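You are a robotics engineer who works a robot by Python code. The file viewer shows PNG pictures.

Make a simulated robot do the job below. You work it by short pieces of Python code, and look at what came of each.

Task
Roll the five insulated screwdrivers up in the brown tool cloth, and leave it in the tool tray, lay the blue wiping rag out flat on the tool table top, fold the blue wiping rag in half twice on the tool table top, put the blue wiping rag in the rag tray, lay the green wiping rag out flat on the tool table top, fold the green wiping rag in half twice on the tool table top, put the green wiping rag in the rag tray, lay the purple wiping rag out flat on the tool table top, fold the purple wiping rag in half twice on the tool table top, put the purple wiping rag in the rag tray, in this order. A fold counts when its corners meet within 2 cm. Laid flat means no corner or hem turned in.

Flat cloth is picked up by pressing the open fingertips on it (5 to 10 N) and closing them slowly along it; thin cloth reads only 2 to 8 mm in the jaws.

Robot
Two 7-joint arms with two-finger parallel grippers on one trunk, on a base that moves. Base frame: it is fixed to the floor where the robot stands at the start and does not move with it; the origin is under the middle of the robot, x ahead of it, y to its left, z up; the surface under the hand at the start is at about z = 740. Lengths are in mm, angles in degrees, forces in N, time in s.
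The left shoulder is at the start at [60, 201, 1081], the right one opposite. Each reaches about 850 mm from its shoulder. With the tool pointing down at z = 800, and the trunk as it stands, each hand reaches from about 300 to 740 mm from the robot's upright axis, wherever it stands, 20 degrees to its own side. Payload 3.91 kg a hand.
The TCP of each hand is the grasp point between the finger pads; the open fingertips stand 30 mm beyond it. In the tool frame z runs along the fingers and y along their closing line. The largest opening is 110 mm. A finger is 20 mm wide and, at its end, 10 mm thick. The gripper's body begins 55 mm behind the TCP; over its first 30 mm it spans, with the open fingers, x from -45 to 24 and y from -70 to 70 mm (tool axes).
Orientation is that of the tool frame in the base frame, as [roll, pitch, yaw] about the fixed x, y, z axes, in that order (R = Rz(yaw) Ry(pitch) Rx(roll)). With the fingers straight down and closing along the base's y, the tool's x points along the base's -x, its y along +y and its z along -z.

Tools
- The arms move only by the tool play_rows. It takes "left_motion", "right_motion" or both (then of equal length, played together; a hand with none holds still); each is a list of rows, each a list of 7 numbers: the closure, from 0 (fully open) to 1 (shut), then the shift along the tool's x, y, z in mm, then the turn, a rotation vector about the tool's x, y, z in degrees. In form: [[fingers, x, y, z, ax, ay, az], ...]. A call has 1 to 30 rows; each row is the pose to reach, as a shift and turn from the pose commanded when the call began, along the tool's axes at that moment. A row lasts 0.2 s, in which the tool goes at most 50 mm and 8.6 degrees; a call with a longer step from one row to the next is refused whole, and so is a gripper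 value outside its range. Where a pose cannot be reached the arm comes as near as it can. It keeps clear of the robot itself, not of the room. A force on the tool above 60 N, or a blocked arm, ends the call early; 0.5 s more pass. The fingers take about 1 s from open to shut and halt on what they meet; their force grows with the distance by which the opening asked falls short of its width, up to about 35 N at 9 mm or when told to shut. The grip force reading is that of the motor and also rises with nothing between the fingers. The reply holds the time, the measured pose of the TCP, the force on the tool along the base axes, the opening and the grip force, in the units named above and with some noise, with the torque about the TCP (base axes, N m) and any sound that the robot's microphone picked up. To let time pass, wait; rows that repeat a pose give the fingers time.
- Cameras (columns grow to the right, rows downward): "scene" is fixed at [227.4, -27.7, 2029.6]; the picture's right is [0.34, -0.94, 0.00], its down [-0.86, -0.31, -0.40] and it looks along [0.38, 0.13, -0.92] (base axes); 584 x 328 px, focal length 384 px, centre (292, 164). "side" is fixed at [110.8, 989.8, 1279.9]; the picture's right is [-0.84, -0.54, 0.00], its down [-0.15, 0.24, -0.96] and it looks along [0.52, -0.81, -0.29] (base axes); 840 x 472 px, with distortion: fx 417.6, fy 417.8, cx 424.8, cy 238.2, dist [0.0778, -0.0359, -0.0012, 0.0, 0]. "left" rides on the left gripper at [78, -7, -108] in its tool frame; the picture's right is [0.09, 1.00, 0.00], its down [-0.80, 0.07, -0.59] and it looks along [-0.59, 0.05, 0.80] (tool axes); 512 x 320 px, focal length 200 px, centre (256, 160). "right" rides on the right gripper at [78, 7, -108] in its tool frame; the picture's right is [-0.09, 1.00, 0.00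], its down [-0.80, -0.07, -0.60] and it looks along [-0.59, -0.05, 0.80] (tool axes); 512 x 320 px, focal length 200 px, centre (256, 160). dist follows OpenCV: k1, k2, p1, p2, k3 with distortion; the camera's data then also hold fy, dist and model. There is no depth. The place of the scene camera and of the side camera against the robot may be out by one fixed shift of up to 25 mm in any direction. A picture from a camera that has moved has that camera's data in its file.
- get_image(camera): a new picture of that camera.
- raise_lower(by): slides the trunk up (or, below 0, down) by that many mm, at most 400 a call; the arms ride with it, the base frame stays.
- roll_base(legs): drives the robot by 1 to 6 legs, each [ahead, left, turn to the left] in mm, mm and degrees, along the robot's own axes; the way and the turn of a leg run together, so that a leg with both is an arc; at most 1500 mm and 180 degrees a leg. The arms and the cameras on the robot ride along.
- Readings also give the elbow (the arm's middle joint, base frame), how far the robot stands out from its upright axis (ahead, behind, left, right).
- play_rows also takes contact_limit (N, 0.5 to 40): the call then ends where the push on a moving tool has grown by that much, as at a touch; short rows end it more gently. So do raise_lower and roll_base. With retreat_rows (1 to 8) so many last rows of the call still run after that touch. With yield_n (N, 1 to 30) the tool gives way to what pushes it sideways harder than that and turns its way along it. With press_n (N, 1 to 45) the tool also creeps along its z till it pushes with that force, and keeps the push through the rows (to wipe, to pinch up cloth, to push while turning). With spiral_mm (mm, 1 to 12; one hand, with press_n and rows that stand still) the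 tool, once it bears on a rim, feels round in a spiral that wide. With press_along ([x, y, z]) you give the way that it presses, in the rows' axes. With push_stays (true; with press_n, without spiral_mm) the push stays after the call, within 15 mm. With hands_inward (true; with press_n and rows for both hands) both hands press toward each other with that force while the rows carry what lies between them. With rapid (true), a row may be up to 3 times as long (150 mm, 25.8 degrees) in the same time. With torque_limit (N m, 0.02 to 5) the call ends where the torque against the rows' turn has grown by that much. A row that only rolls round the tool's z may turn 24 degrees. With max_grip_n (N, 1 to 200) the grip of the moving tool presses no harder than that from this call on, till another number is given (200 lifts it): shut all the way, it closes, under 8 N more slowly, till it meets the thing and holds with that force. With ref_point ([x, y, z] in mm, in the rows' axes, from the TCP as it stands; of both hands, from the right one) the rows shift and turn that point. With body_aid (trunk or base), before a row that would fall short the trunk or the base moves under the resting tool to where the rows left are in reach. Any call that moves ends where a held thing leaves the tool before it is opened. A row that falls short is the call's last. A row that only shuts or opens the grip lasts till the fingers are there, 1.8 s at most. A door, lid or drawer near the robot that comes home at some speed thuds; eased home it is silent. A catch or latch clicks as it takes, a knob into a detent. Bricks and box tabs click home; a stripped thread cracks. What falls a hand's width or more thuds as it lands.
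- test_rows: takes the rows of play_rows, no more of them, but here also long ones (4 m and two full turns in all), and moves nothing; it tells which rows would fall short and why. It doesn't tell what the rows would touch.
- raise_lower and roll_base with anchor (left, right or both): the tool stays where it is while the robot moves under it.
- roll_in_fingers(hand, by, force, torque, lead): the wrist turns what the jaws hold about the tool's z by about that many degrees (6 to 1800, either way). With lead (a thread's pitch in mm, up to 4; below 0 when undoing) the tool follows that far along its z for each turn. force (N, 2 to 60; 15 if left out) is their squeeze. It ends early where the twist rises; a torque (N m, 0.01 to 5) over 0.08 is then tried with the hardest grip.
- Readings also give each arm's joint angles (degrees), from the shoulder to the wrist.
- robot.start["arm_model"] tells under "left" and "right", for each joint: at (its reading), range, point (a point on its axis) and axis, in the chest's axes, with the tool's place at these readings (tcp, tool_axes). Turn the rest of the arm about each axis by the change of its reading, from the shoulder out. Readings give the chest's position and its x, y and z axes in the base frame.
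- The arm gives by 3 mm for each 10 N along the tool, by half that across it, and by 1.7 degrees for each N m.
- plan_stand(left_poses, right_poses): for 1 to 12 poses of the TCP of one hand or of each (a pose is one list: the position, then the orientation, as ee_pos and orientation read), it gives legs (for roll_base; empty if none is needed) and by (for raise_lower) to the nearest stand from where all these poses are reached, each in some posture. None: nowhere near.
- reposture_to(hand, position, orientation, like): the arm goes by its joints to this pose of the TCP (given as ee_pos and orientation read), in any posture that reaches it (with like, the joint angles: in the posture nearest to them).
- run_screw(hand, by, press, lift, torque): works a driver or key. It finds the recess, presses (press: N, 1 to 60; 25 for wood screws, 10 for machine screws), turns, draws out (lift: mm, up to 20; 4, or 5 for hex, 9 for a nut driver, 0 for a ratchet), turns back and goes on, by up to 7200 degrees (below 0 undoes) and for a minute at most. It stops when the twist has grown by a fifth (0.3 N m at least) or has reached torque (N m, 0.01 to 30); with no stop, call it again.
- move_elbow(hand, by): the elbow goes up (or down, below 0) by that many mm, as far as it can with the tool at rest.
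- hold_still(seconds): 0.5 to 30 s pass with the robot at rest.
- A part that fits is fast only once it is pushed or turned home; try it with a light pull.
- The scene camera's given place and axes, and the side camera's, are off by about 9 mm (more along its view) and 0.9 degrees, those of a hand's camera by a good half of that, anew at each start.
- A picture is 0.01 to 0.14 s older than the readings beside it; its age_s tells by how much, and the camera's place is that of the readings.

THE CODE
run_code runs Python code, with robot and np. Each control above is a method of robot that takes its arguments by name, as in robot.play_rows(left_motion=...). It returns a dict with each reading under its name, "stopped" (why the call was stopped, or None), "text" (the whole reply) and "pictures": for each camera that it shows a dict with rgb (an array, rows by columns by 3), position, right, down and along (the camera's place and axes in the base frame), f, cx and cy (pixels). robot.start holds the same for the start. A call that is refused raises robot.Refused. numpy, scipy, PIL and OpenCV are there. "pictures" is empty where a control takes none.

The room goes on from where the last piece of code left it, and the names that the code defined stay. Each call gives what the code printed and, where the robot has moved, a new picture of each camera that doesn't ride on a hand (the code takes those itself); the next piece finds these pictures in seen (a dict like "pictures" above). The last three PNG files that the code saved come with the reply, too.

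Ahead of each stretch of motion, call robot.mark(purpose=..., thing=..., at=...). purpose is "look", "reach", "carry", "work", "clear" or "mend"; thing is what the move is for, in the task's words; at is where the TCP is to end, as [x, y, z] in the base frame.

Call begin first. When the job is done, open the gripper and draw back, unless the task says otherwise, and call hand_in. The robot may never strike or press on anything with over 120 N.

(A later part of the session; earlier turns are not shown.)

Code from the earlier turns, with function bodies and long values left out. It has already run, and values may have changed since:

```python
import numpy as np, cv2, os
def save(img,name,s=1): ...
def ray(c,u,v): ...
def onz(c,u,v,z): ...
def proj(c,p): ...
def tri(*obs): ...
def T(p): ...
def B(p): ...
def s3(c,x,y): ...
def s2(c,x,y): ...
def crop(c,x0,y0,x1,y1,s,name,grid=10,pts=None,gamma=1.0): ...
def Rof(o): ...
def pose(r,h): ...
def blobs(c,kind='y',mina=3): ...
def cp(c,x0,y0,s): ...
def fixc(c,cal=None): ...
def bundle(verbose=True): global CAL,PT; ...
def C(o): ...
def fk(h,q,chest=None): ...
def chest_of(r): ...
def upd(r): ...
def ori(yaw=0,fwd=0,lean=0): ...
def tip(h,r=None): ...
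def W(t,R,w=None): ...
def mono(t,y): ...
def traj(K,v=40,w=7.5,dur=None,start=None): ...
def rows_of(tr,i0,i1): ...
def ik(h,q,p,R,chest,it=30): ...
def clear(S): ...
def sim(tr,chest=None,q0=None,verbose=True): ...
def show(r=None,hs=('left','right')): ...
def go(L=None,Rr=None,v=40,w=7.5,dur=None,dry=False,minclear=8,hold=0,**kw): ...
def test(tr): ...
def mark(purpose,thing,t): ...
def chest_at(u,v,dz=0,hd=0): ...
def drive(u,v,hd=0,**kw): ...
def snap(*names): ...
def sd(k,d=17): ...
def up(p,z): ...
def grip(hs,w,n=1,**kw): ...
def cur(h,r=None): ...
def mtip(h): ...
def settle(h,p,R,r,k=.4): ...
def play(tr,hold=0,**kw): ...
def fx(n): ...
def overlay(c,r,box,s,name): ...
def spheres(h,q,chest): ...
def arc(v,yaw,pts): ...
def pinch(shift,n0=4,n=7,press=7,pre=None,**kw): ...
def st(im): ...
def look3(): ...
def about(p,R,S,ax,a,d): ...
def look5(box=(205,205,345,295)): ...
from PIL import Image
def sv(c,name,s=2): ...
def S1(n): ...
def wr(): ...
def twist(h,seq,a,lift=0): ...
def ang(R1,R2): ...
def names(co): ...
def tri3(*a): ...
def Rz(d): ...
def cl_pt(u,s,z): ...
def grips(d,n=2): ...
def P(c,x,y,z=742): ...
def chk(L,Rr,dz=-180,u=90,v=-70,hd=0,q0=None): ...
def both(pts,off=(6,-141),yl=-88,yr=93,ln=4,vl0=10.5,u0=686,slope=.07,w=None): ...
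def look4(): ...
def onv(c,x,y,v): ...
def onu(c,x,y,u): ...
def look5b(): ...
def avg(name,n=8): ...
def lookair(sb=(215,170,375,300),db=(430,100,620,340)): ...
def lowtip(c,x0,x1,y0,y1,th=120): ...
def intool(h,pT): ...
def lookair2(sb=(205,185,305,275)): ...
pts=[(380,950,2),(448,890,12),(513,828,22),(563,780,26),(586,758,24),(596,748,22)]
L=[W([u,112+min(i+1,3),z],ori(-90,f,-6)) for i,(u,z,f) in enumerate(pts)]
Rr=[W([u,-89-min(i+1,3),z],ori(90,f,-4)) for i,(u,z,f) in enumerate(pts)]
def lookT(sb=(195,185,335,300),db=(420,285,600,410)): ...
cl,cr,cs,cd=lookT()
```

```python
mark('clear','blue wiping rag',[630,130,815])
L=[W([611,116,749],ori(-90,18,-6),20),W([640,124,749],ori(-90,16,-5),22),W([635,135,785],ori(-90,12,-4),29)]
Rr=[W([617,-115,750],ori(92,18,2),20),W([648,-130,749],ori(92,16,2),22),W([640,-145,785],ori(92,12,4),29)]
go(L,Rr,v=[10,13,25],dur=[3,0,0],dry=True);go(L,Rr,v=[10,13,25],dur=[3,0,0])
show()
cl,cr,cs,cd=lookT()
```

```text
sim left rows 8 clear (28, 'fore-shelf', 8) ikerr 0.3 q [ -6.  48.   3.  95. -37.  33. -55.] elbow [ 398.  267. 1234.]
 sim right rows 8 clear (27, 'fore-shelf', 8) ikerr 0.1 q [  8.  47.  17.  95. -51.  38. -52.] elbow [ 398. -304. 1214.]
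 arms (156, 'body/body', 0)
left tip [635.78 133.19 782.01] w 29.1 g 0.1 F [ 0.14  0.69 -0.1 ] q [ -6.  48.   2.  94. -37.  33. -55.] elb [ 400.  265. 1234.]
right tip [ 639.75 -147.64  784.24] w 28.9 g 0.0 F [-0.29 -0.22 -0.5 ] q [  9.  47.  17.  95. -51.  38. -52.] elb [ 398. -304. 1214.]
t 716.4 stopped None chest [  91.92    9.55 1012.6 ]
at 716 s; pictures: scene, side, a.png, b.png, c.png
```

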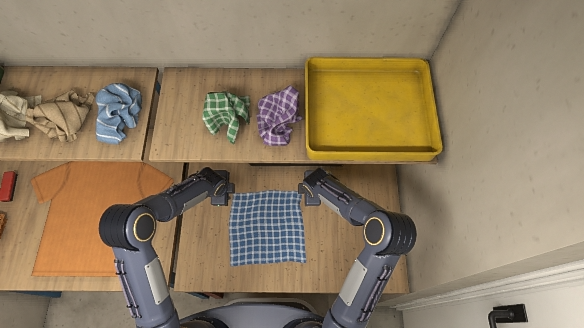

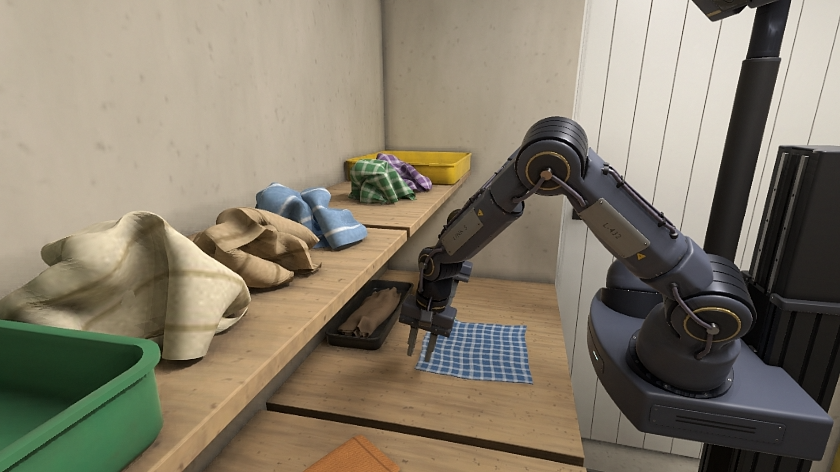

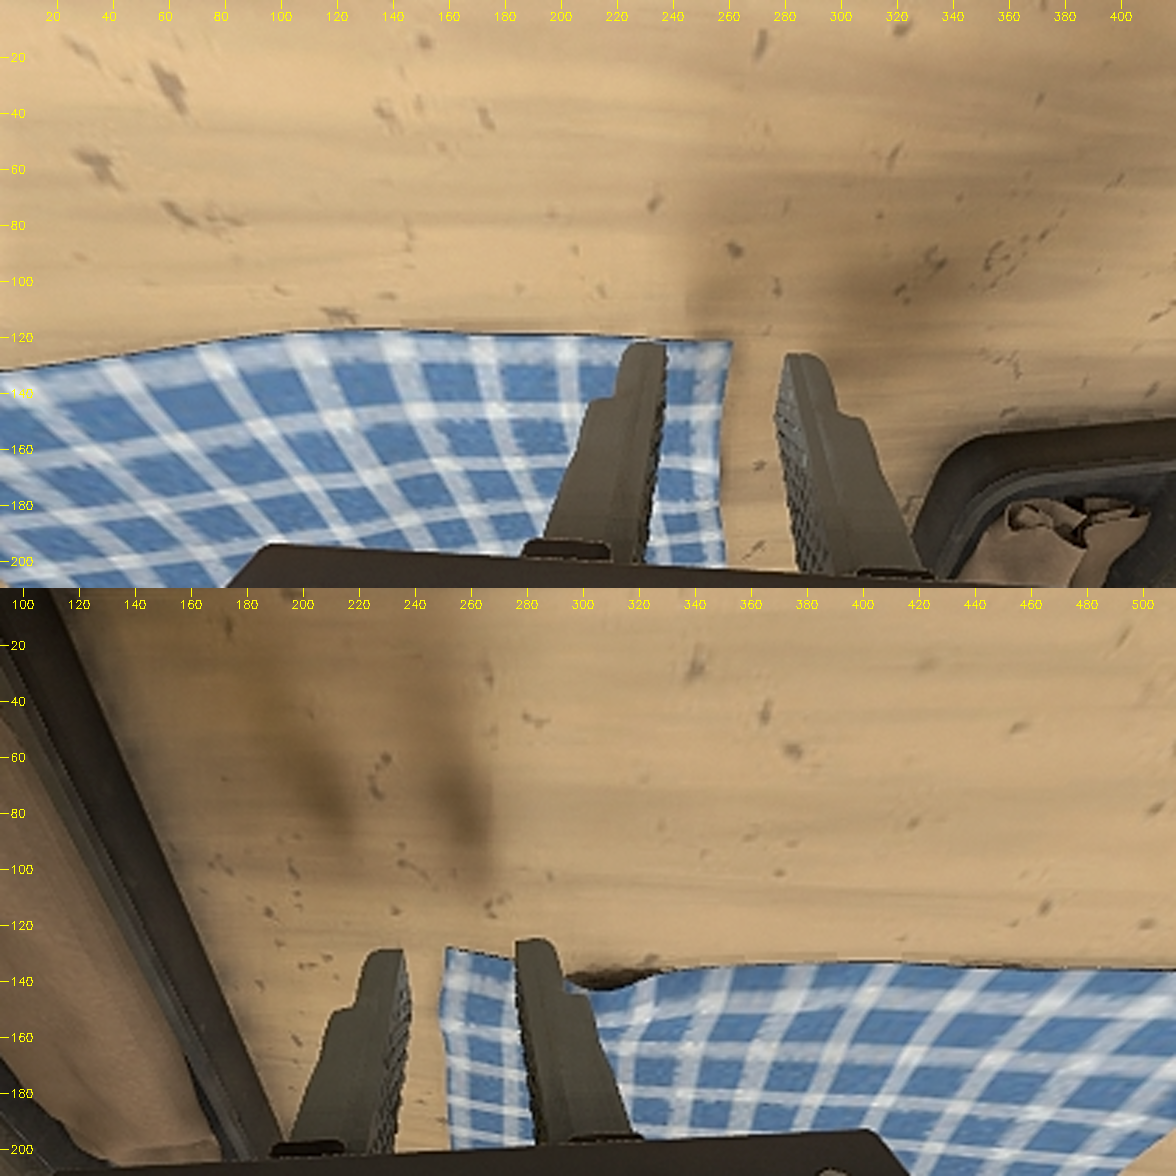

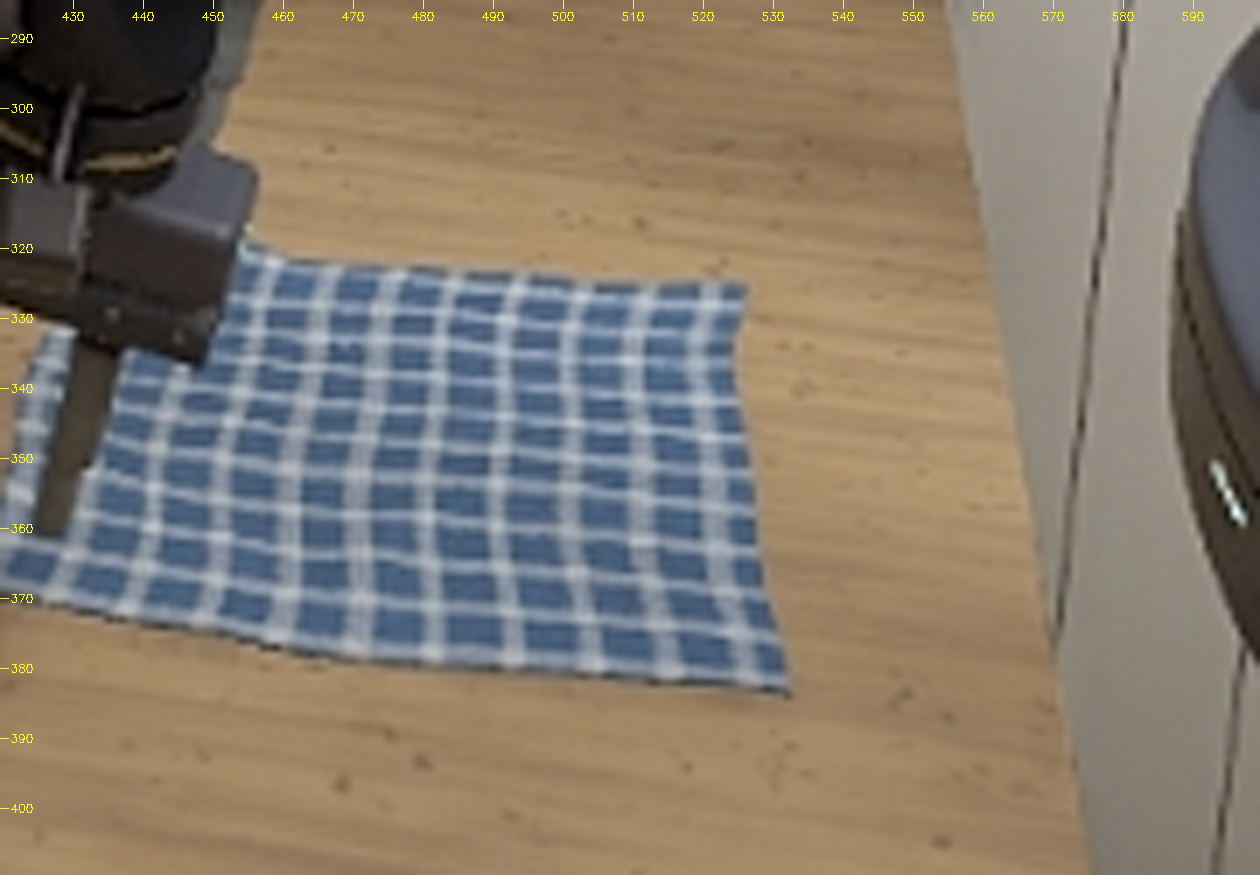

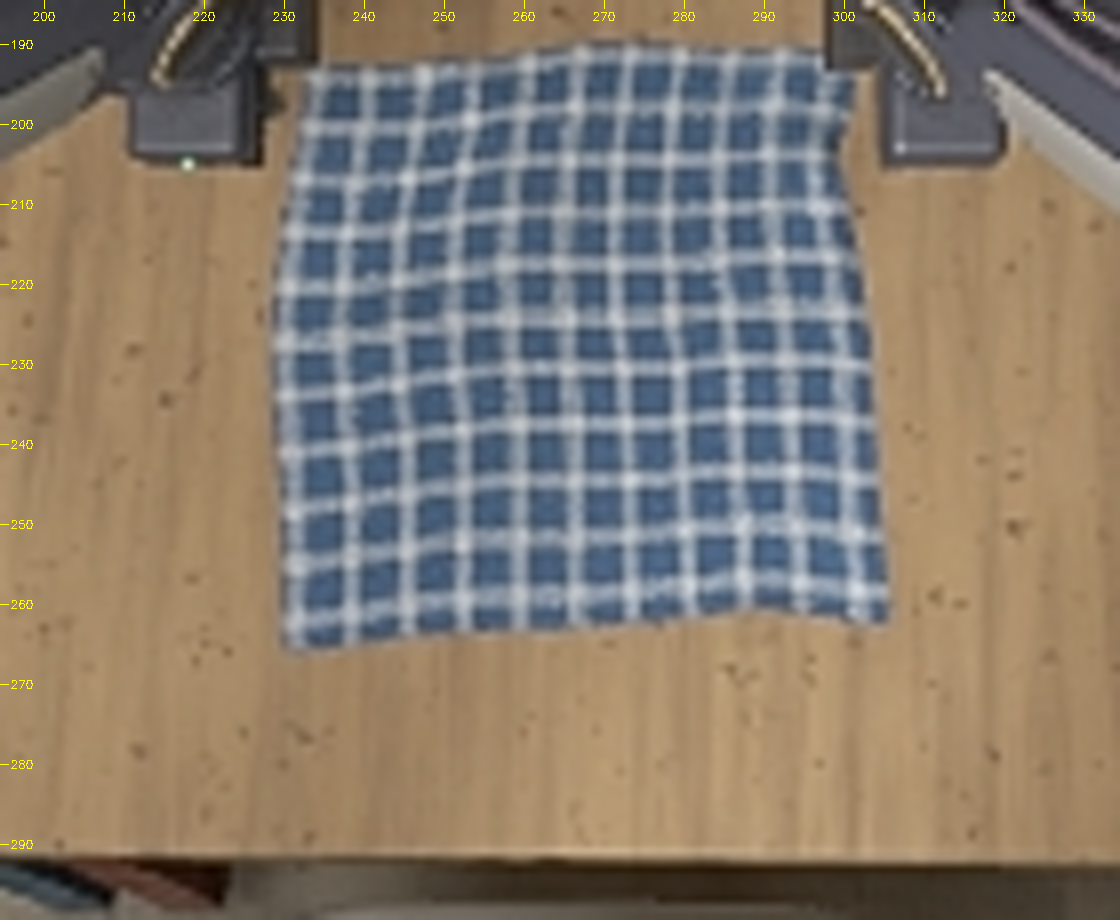

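```python
import inspect
cl,cr,cs,cd=lookT()
```

```text
at 716 s; pictures: a.png, b.png, c.png
```

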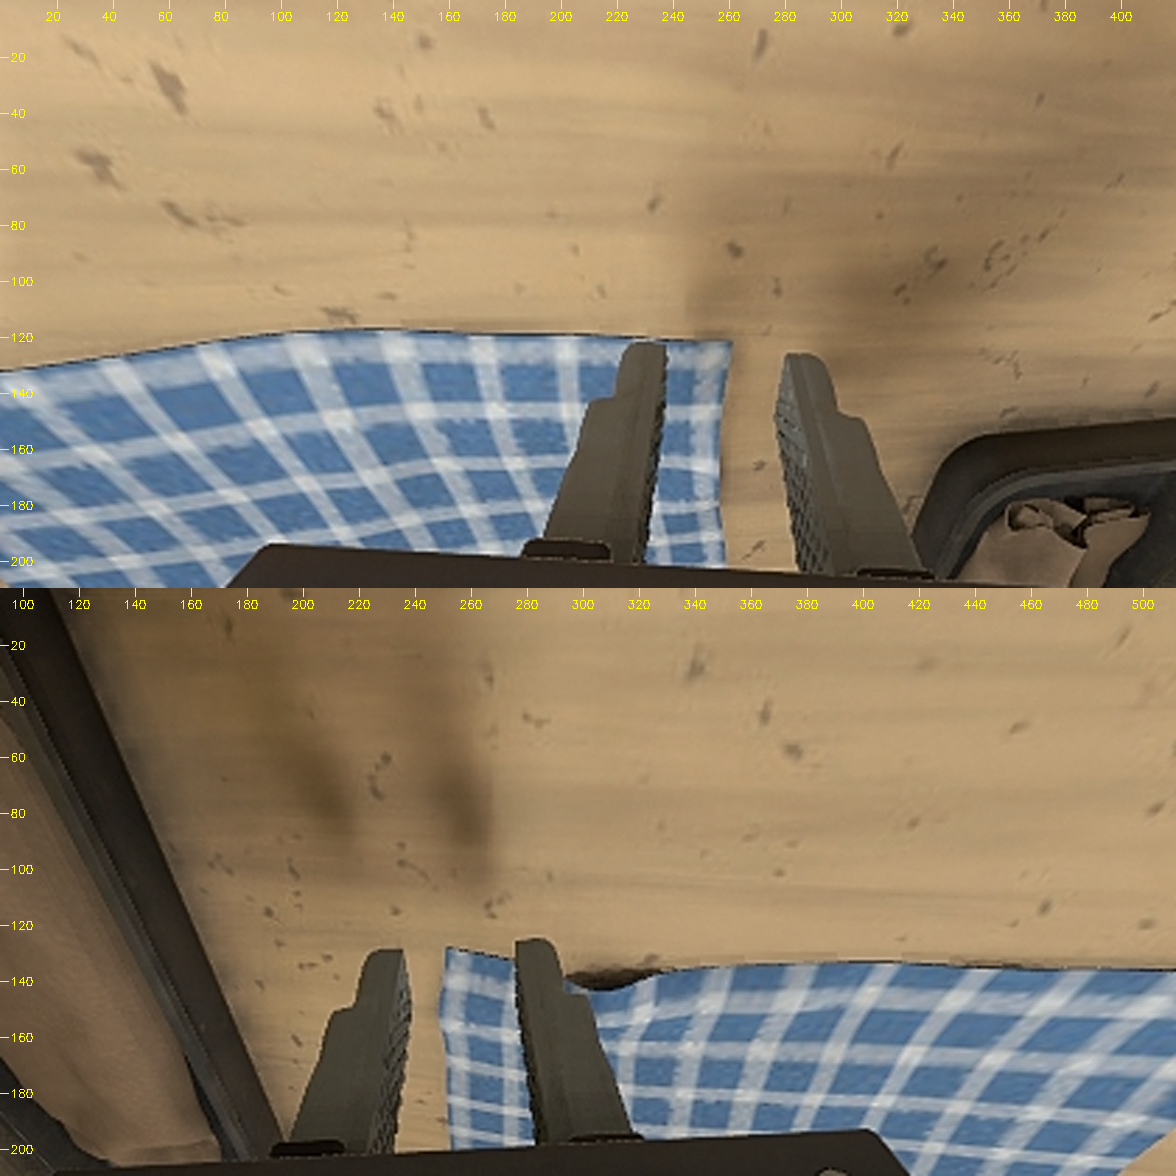

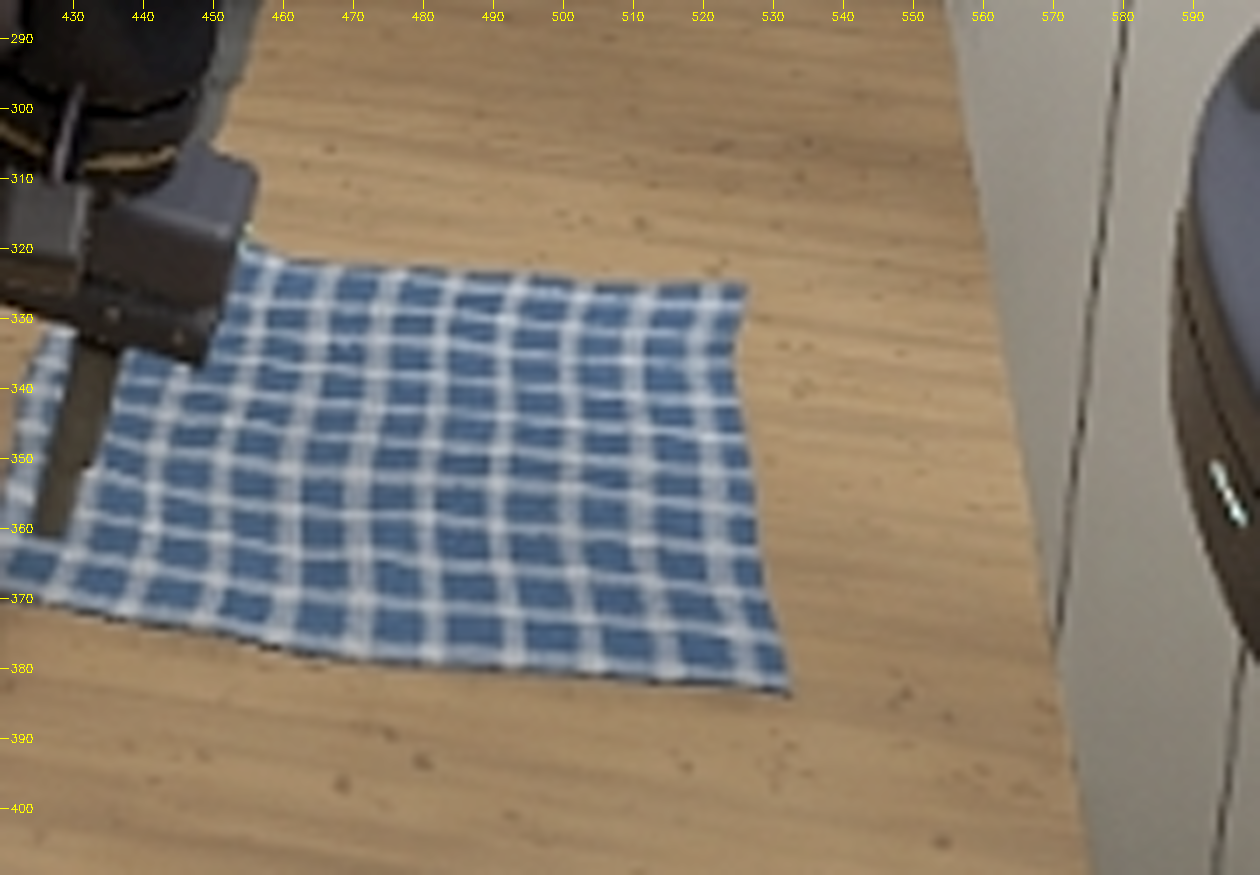

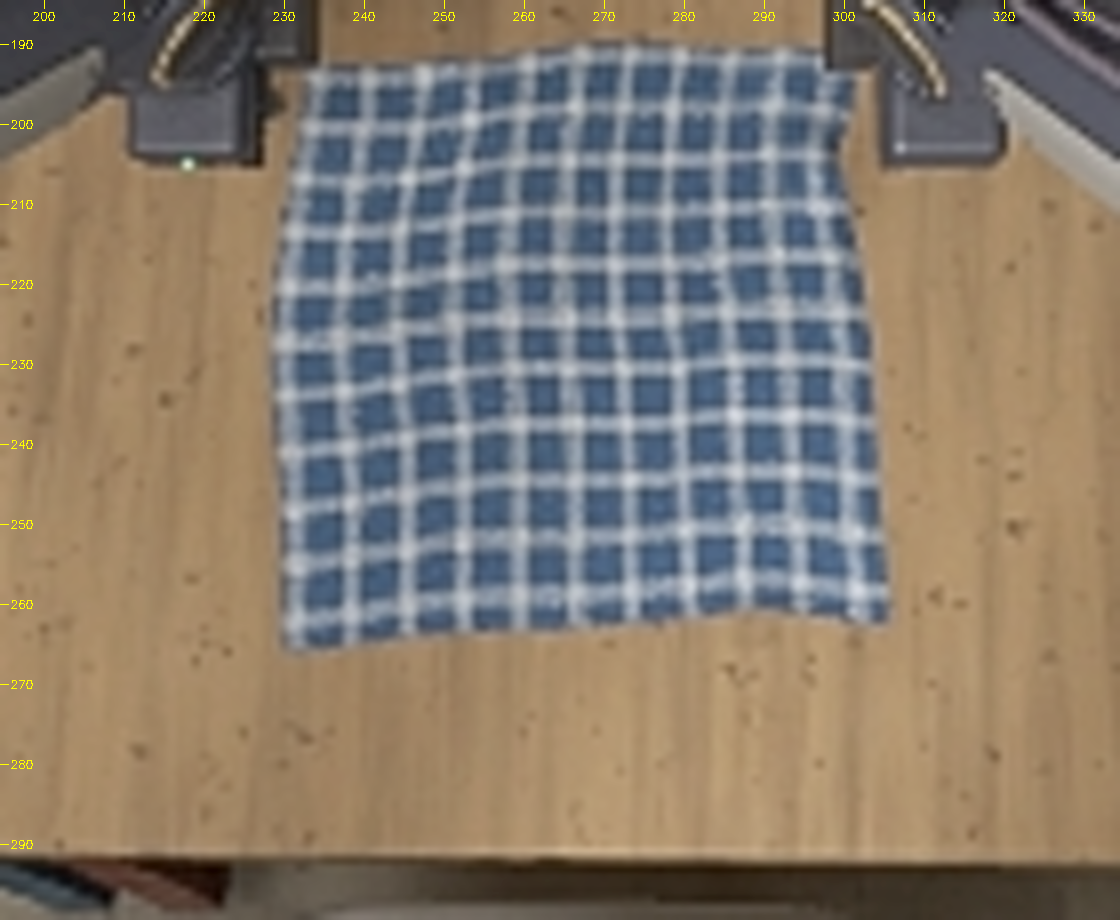

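```python
print('FL',P(cl,261,121.5,741),P(cs,233,193,741))
print('FR',P(cr,251,128,741),P(cs,301.5,191,741))
print('NL',P(cs,230,266,741),P(cd,532.5,383.5,741))
print('NR',P(cs,305.5,262.5,741),P(cd,526,325,741))
for x,y in[(140,118),(100,119),(60,124),(20,129),(2,132),(257,160),(258,200)]: print('l',x,y,P(cl,x,y,741))
for x,y in[(330,136),(400,133),(500,136),(250,150),(254,200)]: print('r',x,y,P(cr,x,y,741))
show()
```

```text
FL [650.3 122.  741. ] [645.2 120.5 741. ]
FR [ 654.7 -130.5  741. ] [ 655.3 -124.   741. ]
NL [390.7 112.5 741. ] [390.2 110.2 741. ]
NR [ 404.6 -137.3  741. ] [ 404.  -150.1  741. ]
l 140 118 [547.8 128.  741. ]
l 100 119 [519.1 127.8 741. ]
l 60 124 [490.7 124.1 741. ]
l 20 129 [463.6 120.7 741. ]
l 2 132 [451.5 118.5 741. ]
l 257 160 [650.8  74.2 741. ]
l 258 200 [658.7   3.6 741. ]
r 330 136 [ 578.2 -127.7  741. ]
r 400 133 [ 521.9 -135.8  741. ]
r 500 136 [ 452.3 -138.8  741. ]
r 250 150 [ 657.8 -102.1  741. ]
r 254 200 [658.4 -14.2 741. ]
left tip [635.78 133.19 782.01] w 29.1 g 0.1 F [ 0.14  0.69 -0.1 ] q [ -6.  48.   2.  94. -37.  33. -55.] elb [ 400.  265. 1234.]
right tip [ 639.75 -147.64  784.24] w 28.9 g 0.0 F [-0.29 -0.22 -0.5 ] q [  9.  47.  17.  95. -51.  38. -52.] elb [ 398. -304. 1214.]
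t 716.4 stopped None chest [  91.92    9.55 1012.6 ]
at 716 s; pictures: none, as the robot has not moved
```

```python
RL,RR=ori(-90,0,0),ori(90,0,0)
L=[W((631,112,762),ori(-90,3,-1),29),W((630.5,107,745),RL,29)]
Rr=[W((636,-121,762),ori(90,3,1),29),W((635.5,-114,745),RR,29)]
go(L,Rr,dry=True);
```

```text
sim left rows 3 clear (18, 'fore-shelf', 2) ikerr 0.0 q [ -8.  59.   4.  82. -32.  48. -56.] elbow [ 437.  235. 1188.]
 sim right rows 3 clear (18, 'fore-shelf', 2) ikerr 0.0 q [  4.  59.  17.  82. -45.  53. -52.] elbow [ 441. -268. 1170.]
 arms (125, 'wrist/wrist', 3)
at 716 s; pictures: none, as the robot has not moved
```

```python
mark('reach','blue wiping rag',(630.5,107,775))
go(L,Rr,v=20);show()
cl,cr,cs,cd=lookT()
```

```text
left tip [629.5  106.38 745.6 ] w 29.1 g 0.0 F [-0.11 -0.6  -0.1 ] q [ -8.  59.   5.  82. -32.  48. -56.] elb [ 434.  236. 1189.]
right tip [ 635.05 -112.92  744.7 ] w 28.9 g 0.1 F [0.1  0.28 0.1 ] q [  3.  59.  17.  82. -45.  52. -51.] elb [ 441. -264. 1172.]
t 717.7 stopped None chest [  91.95    9.64 1012.6 ]
at 718 s; pictures: scene, side, a.png, b.png, c.png
```

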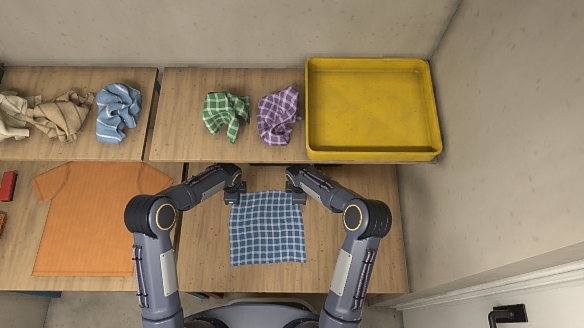

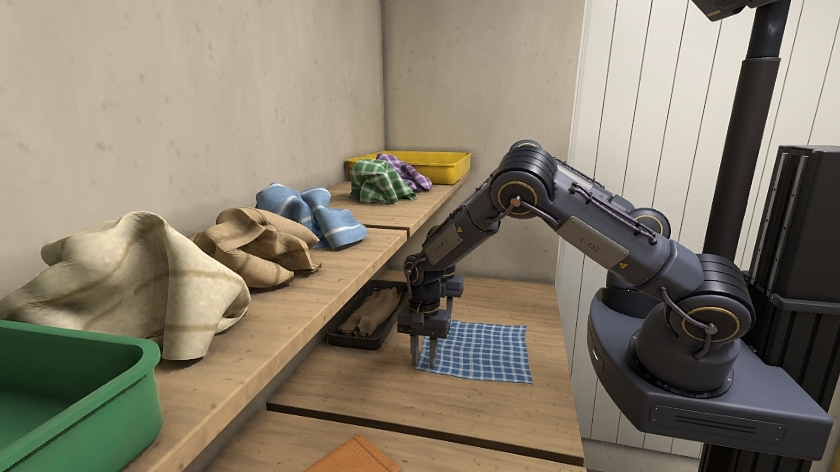

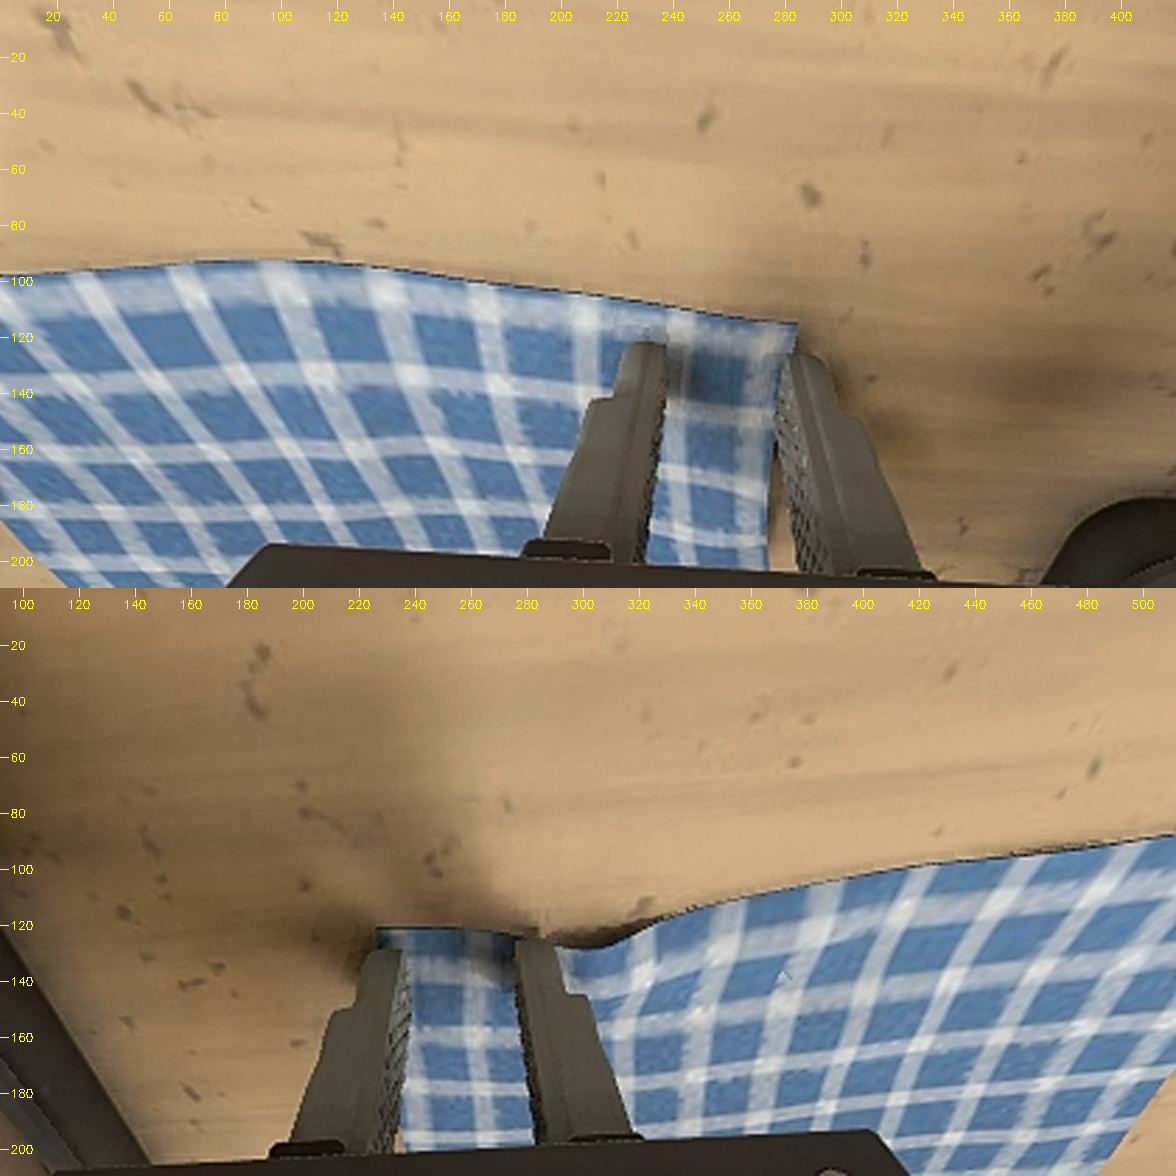

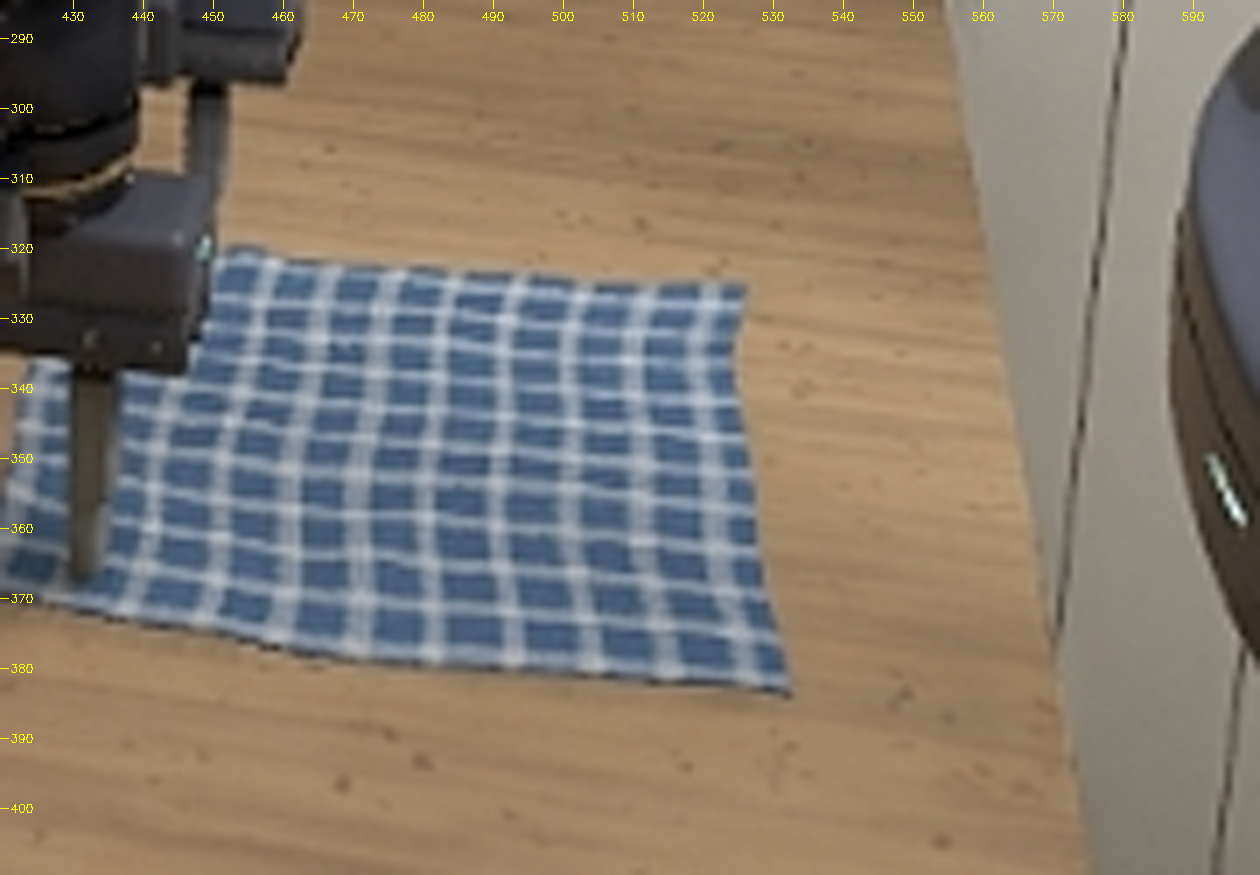

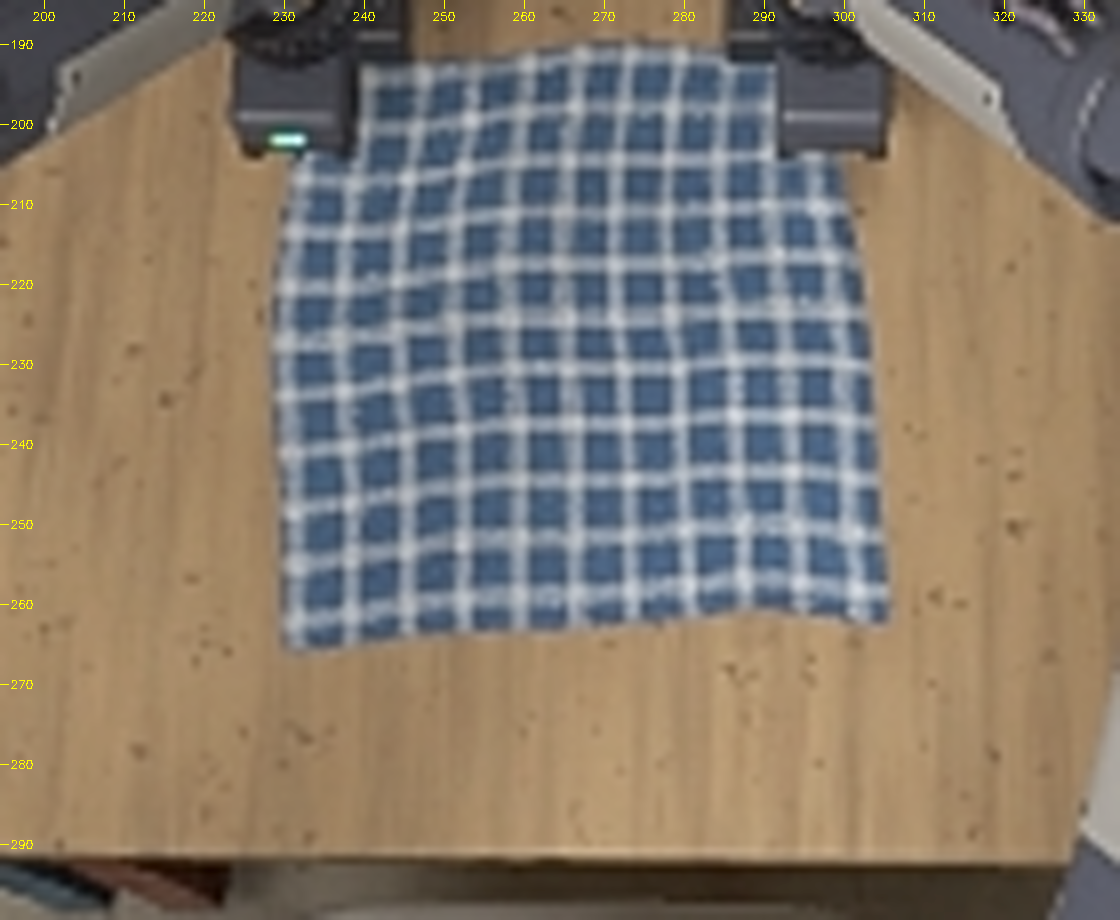

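```python
mark('work','blue wiping rag',(620,107,772))
r=pinch({'left':[-10,0,0],'right':[-10,0,0]},pre={'left':[-4,0,0],'right':[-1,0,0]},n0=5);show()
cl,cr,cs,cd=lookT()
```

```text
left tip [619.4  105.73 741.3 ] w 0.0 g 26.7 F [1.63 0.69 6.3 ] q [ -8.  58.   4.  85. -33.  46. -55.] elb [ 433.  234. 1192.]
right tip [ 625.3  -113.44  741.6 ] w 0.0 g 27.3 F [1.71 1.52 6.1 ] q [  3.  58.  16.  85. -46.  50. -50.] elb [ 436. -268. 1176.]
t 720.5 stopped None chest [  91.73    9.62 1012.6 ]
at 721 s; pictures: scene, side, a.png, b.png, c.png
```

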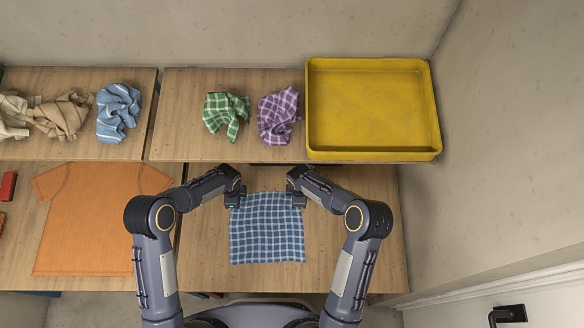

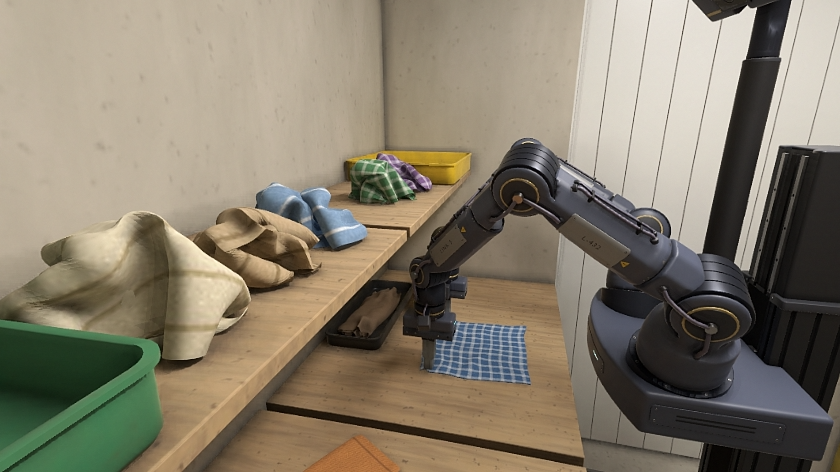

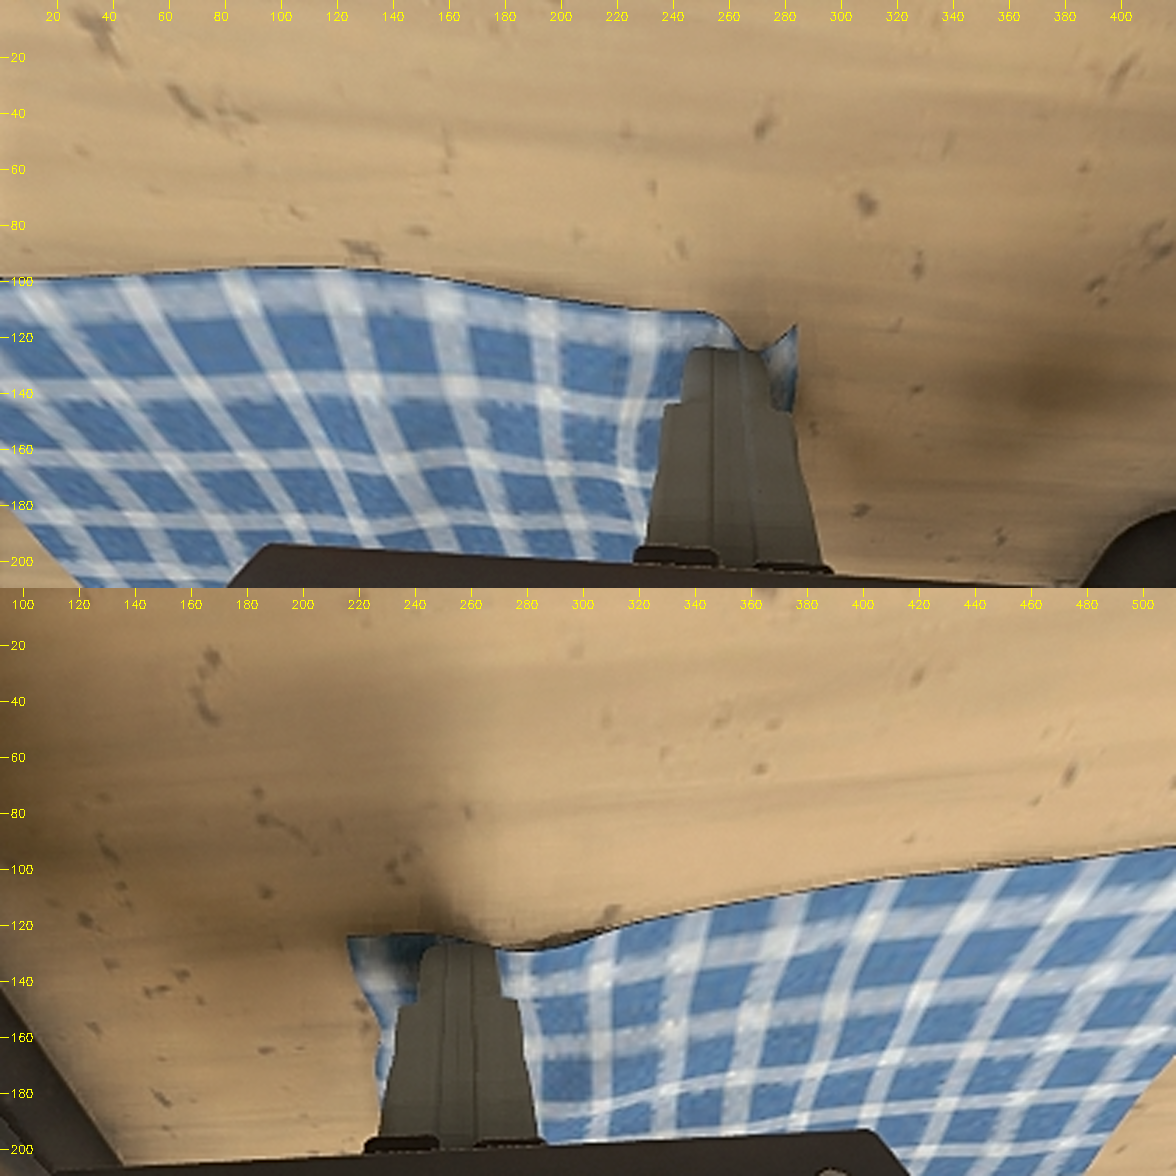

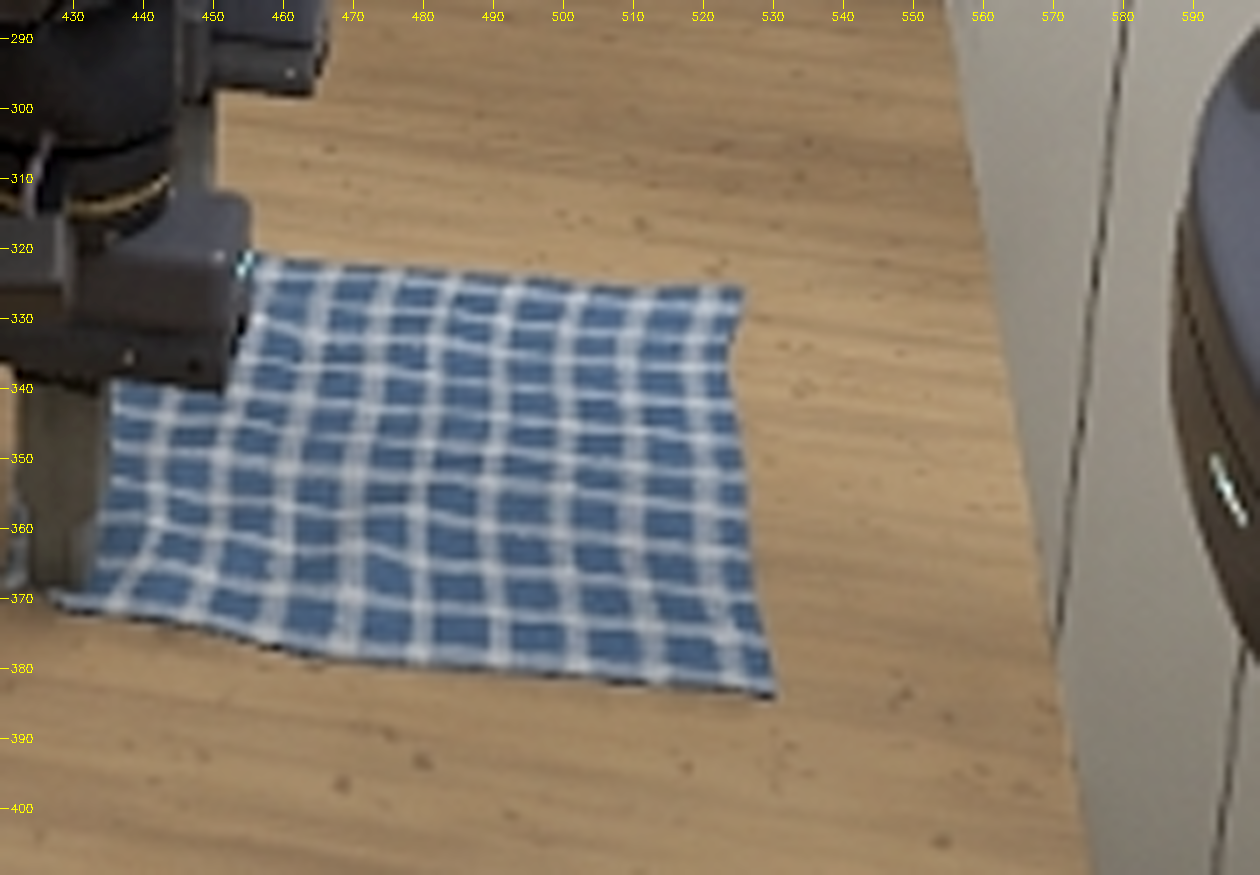

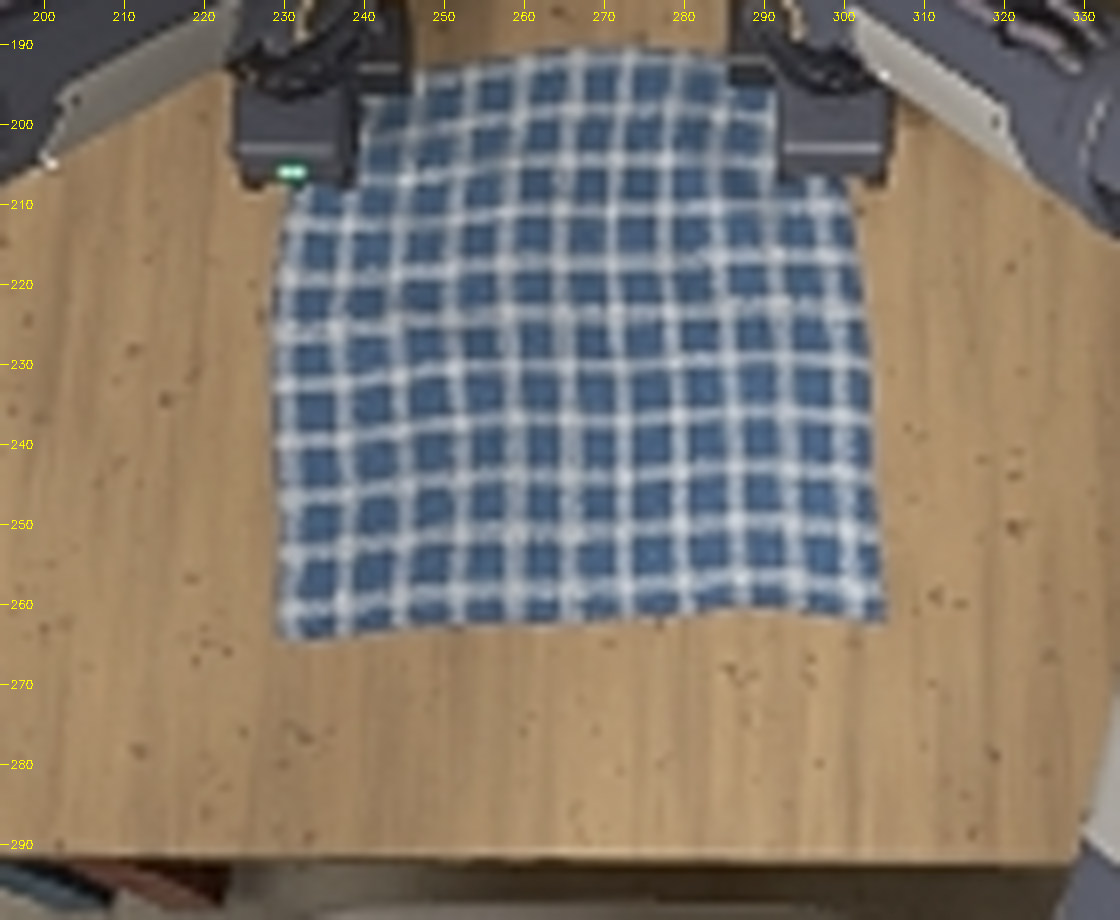

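```python
print('NL',P(cs,229.3,264.5,741),P(cd,530.3,384,741));print('NR',P(cs,305.3,262.2,741),P(cd,525.7,325.3,741))
mark('work','blue wiping rag',(430,98,778))
L=[W((612,105.5,757),RL),W((590,104,785),RL)]
Rr=[W((618,-114,757),RR),W((597,-115.5,785),RR)]
go(L,Rr,v=22);show()
cl,cr,cs,cd=lookT()
```

```text
NL [395.6 115.2 741. ] [394.8 113.1 741. ]
NR [ 405.5 -136.6  741. ] [ 404.8 -148.1  741. ]
left tip [588.9  105.03 781.9 ] w 0.0 g 27.2 F [-0.55 -0.65 -0.8 ] q [-10.  50.   4.  92. -32.  48. -53.] elb [ 406.  244. 1228.]
right tip [ 595.44 -114.85  781.2 ] w 0.0 g 27.2 F [ 0.54  0.02 -0.4 ] q [  2.  50.  17.  92. -44.  52. -48.] elb [ 413. -271. 1211.]
t 721.9 stopped None chest [  91.92    9.55 1012.6 ]
at 722 s; pictures: scene, side, a.png, b.png, c.png
```

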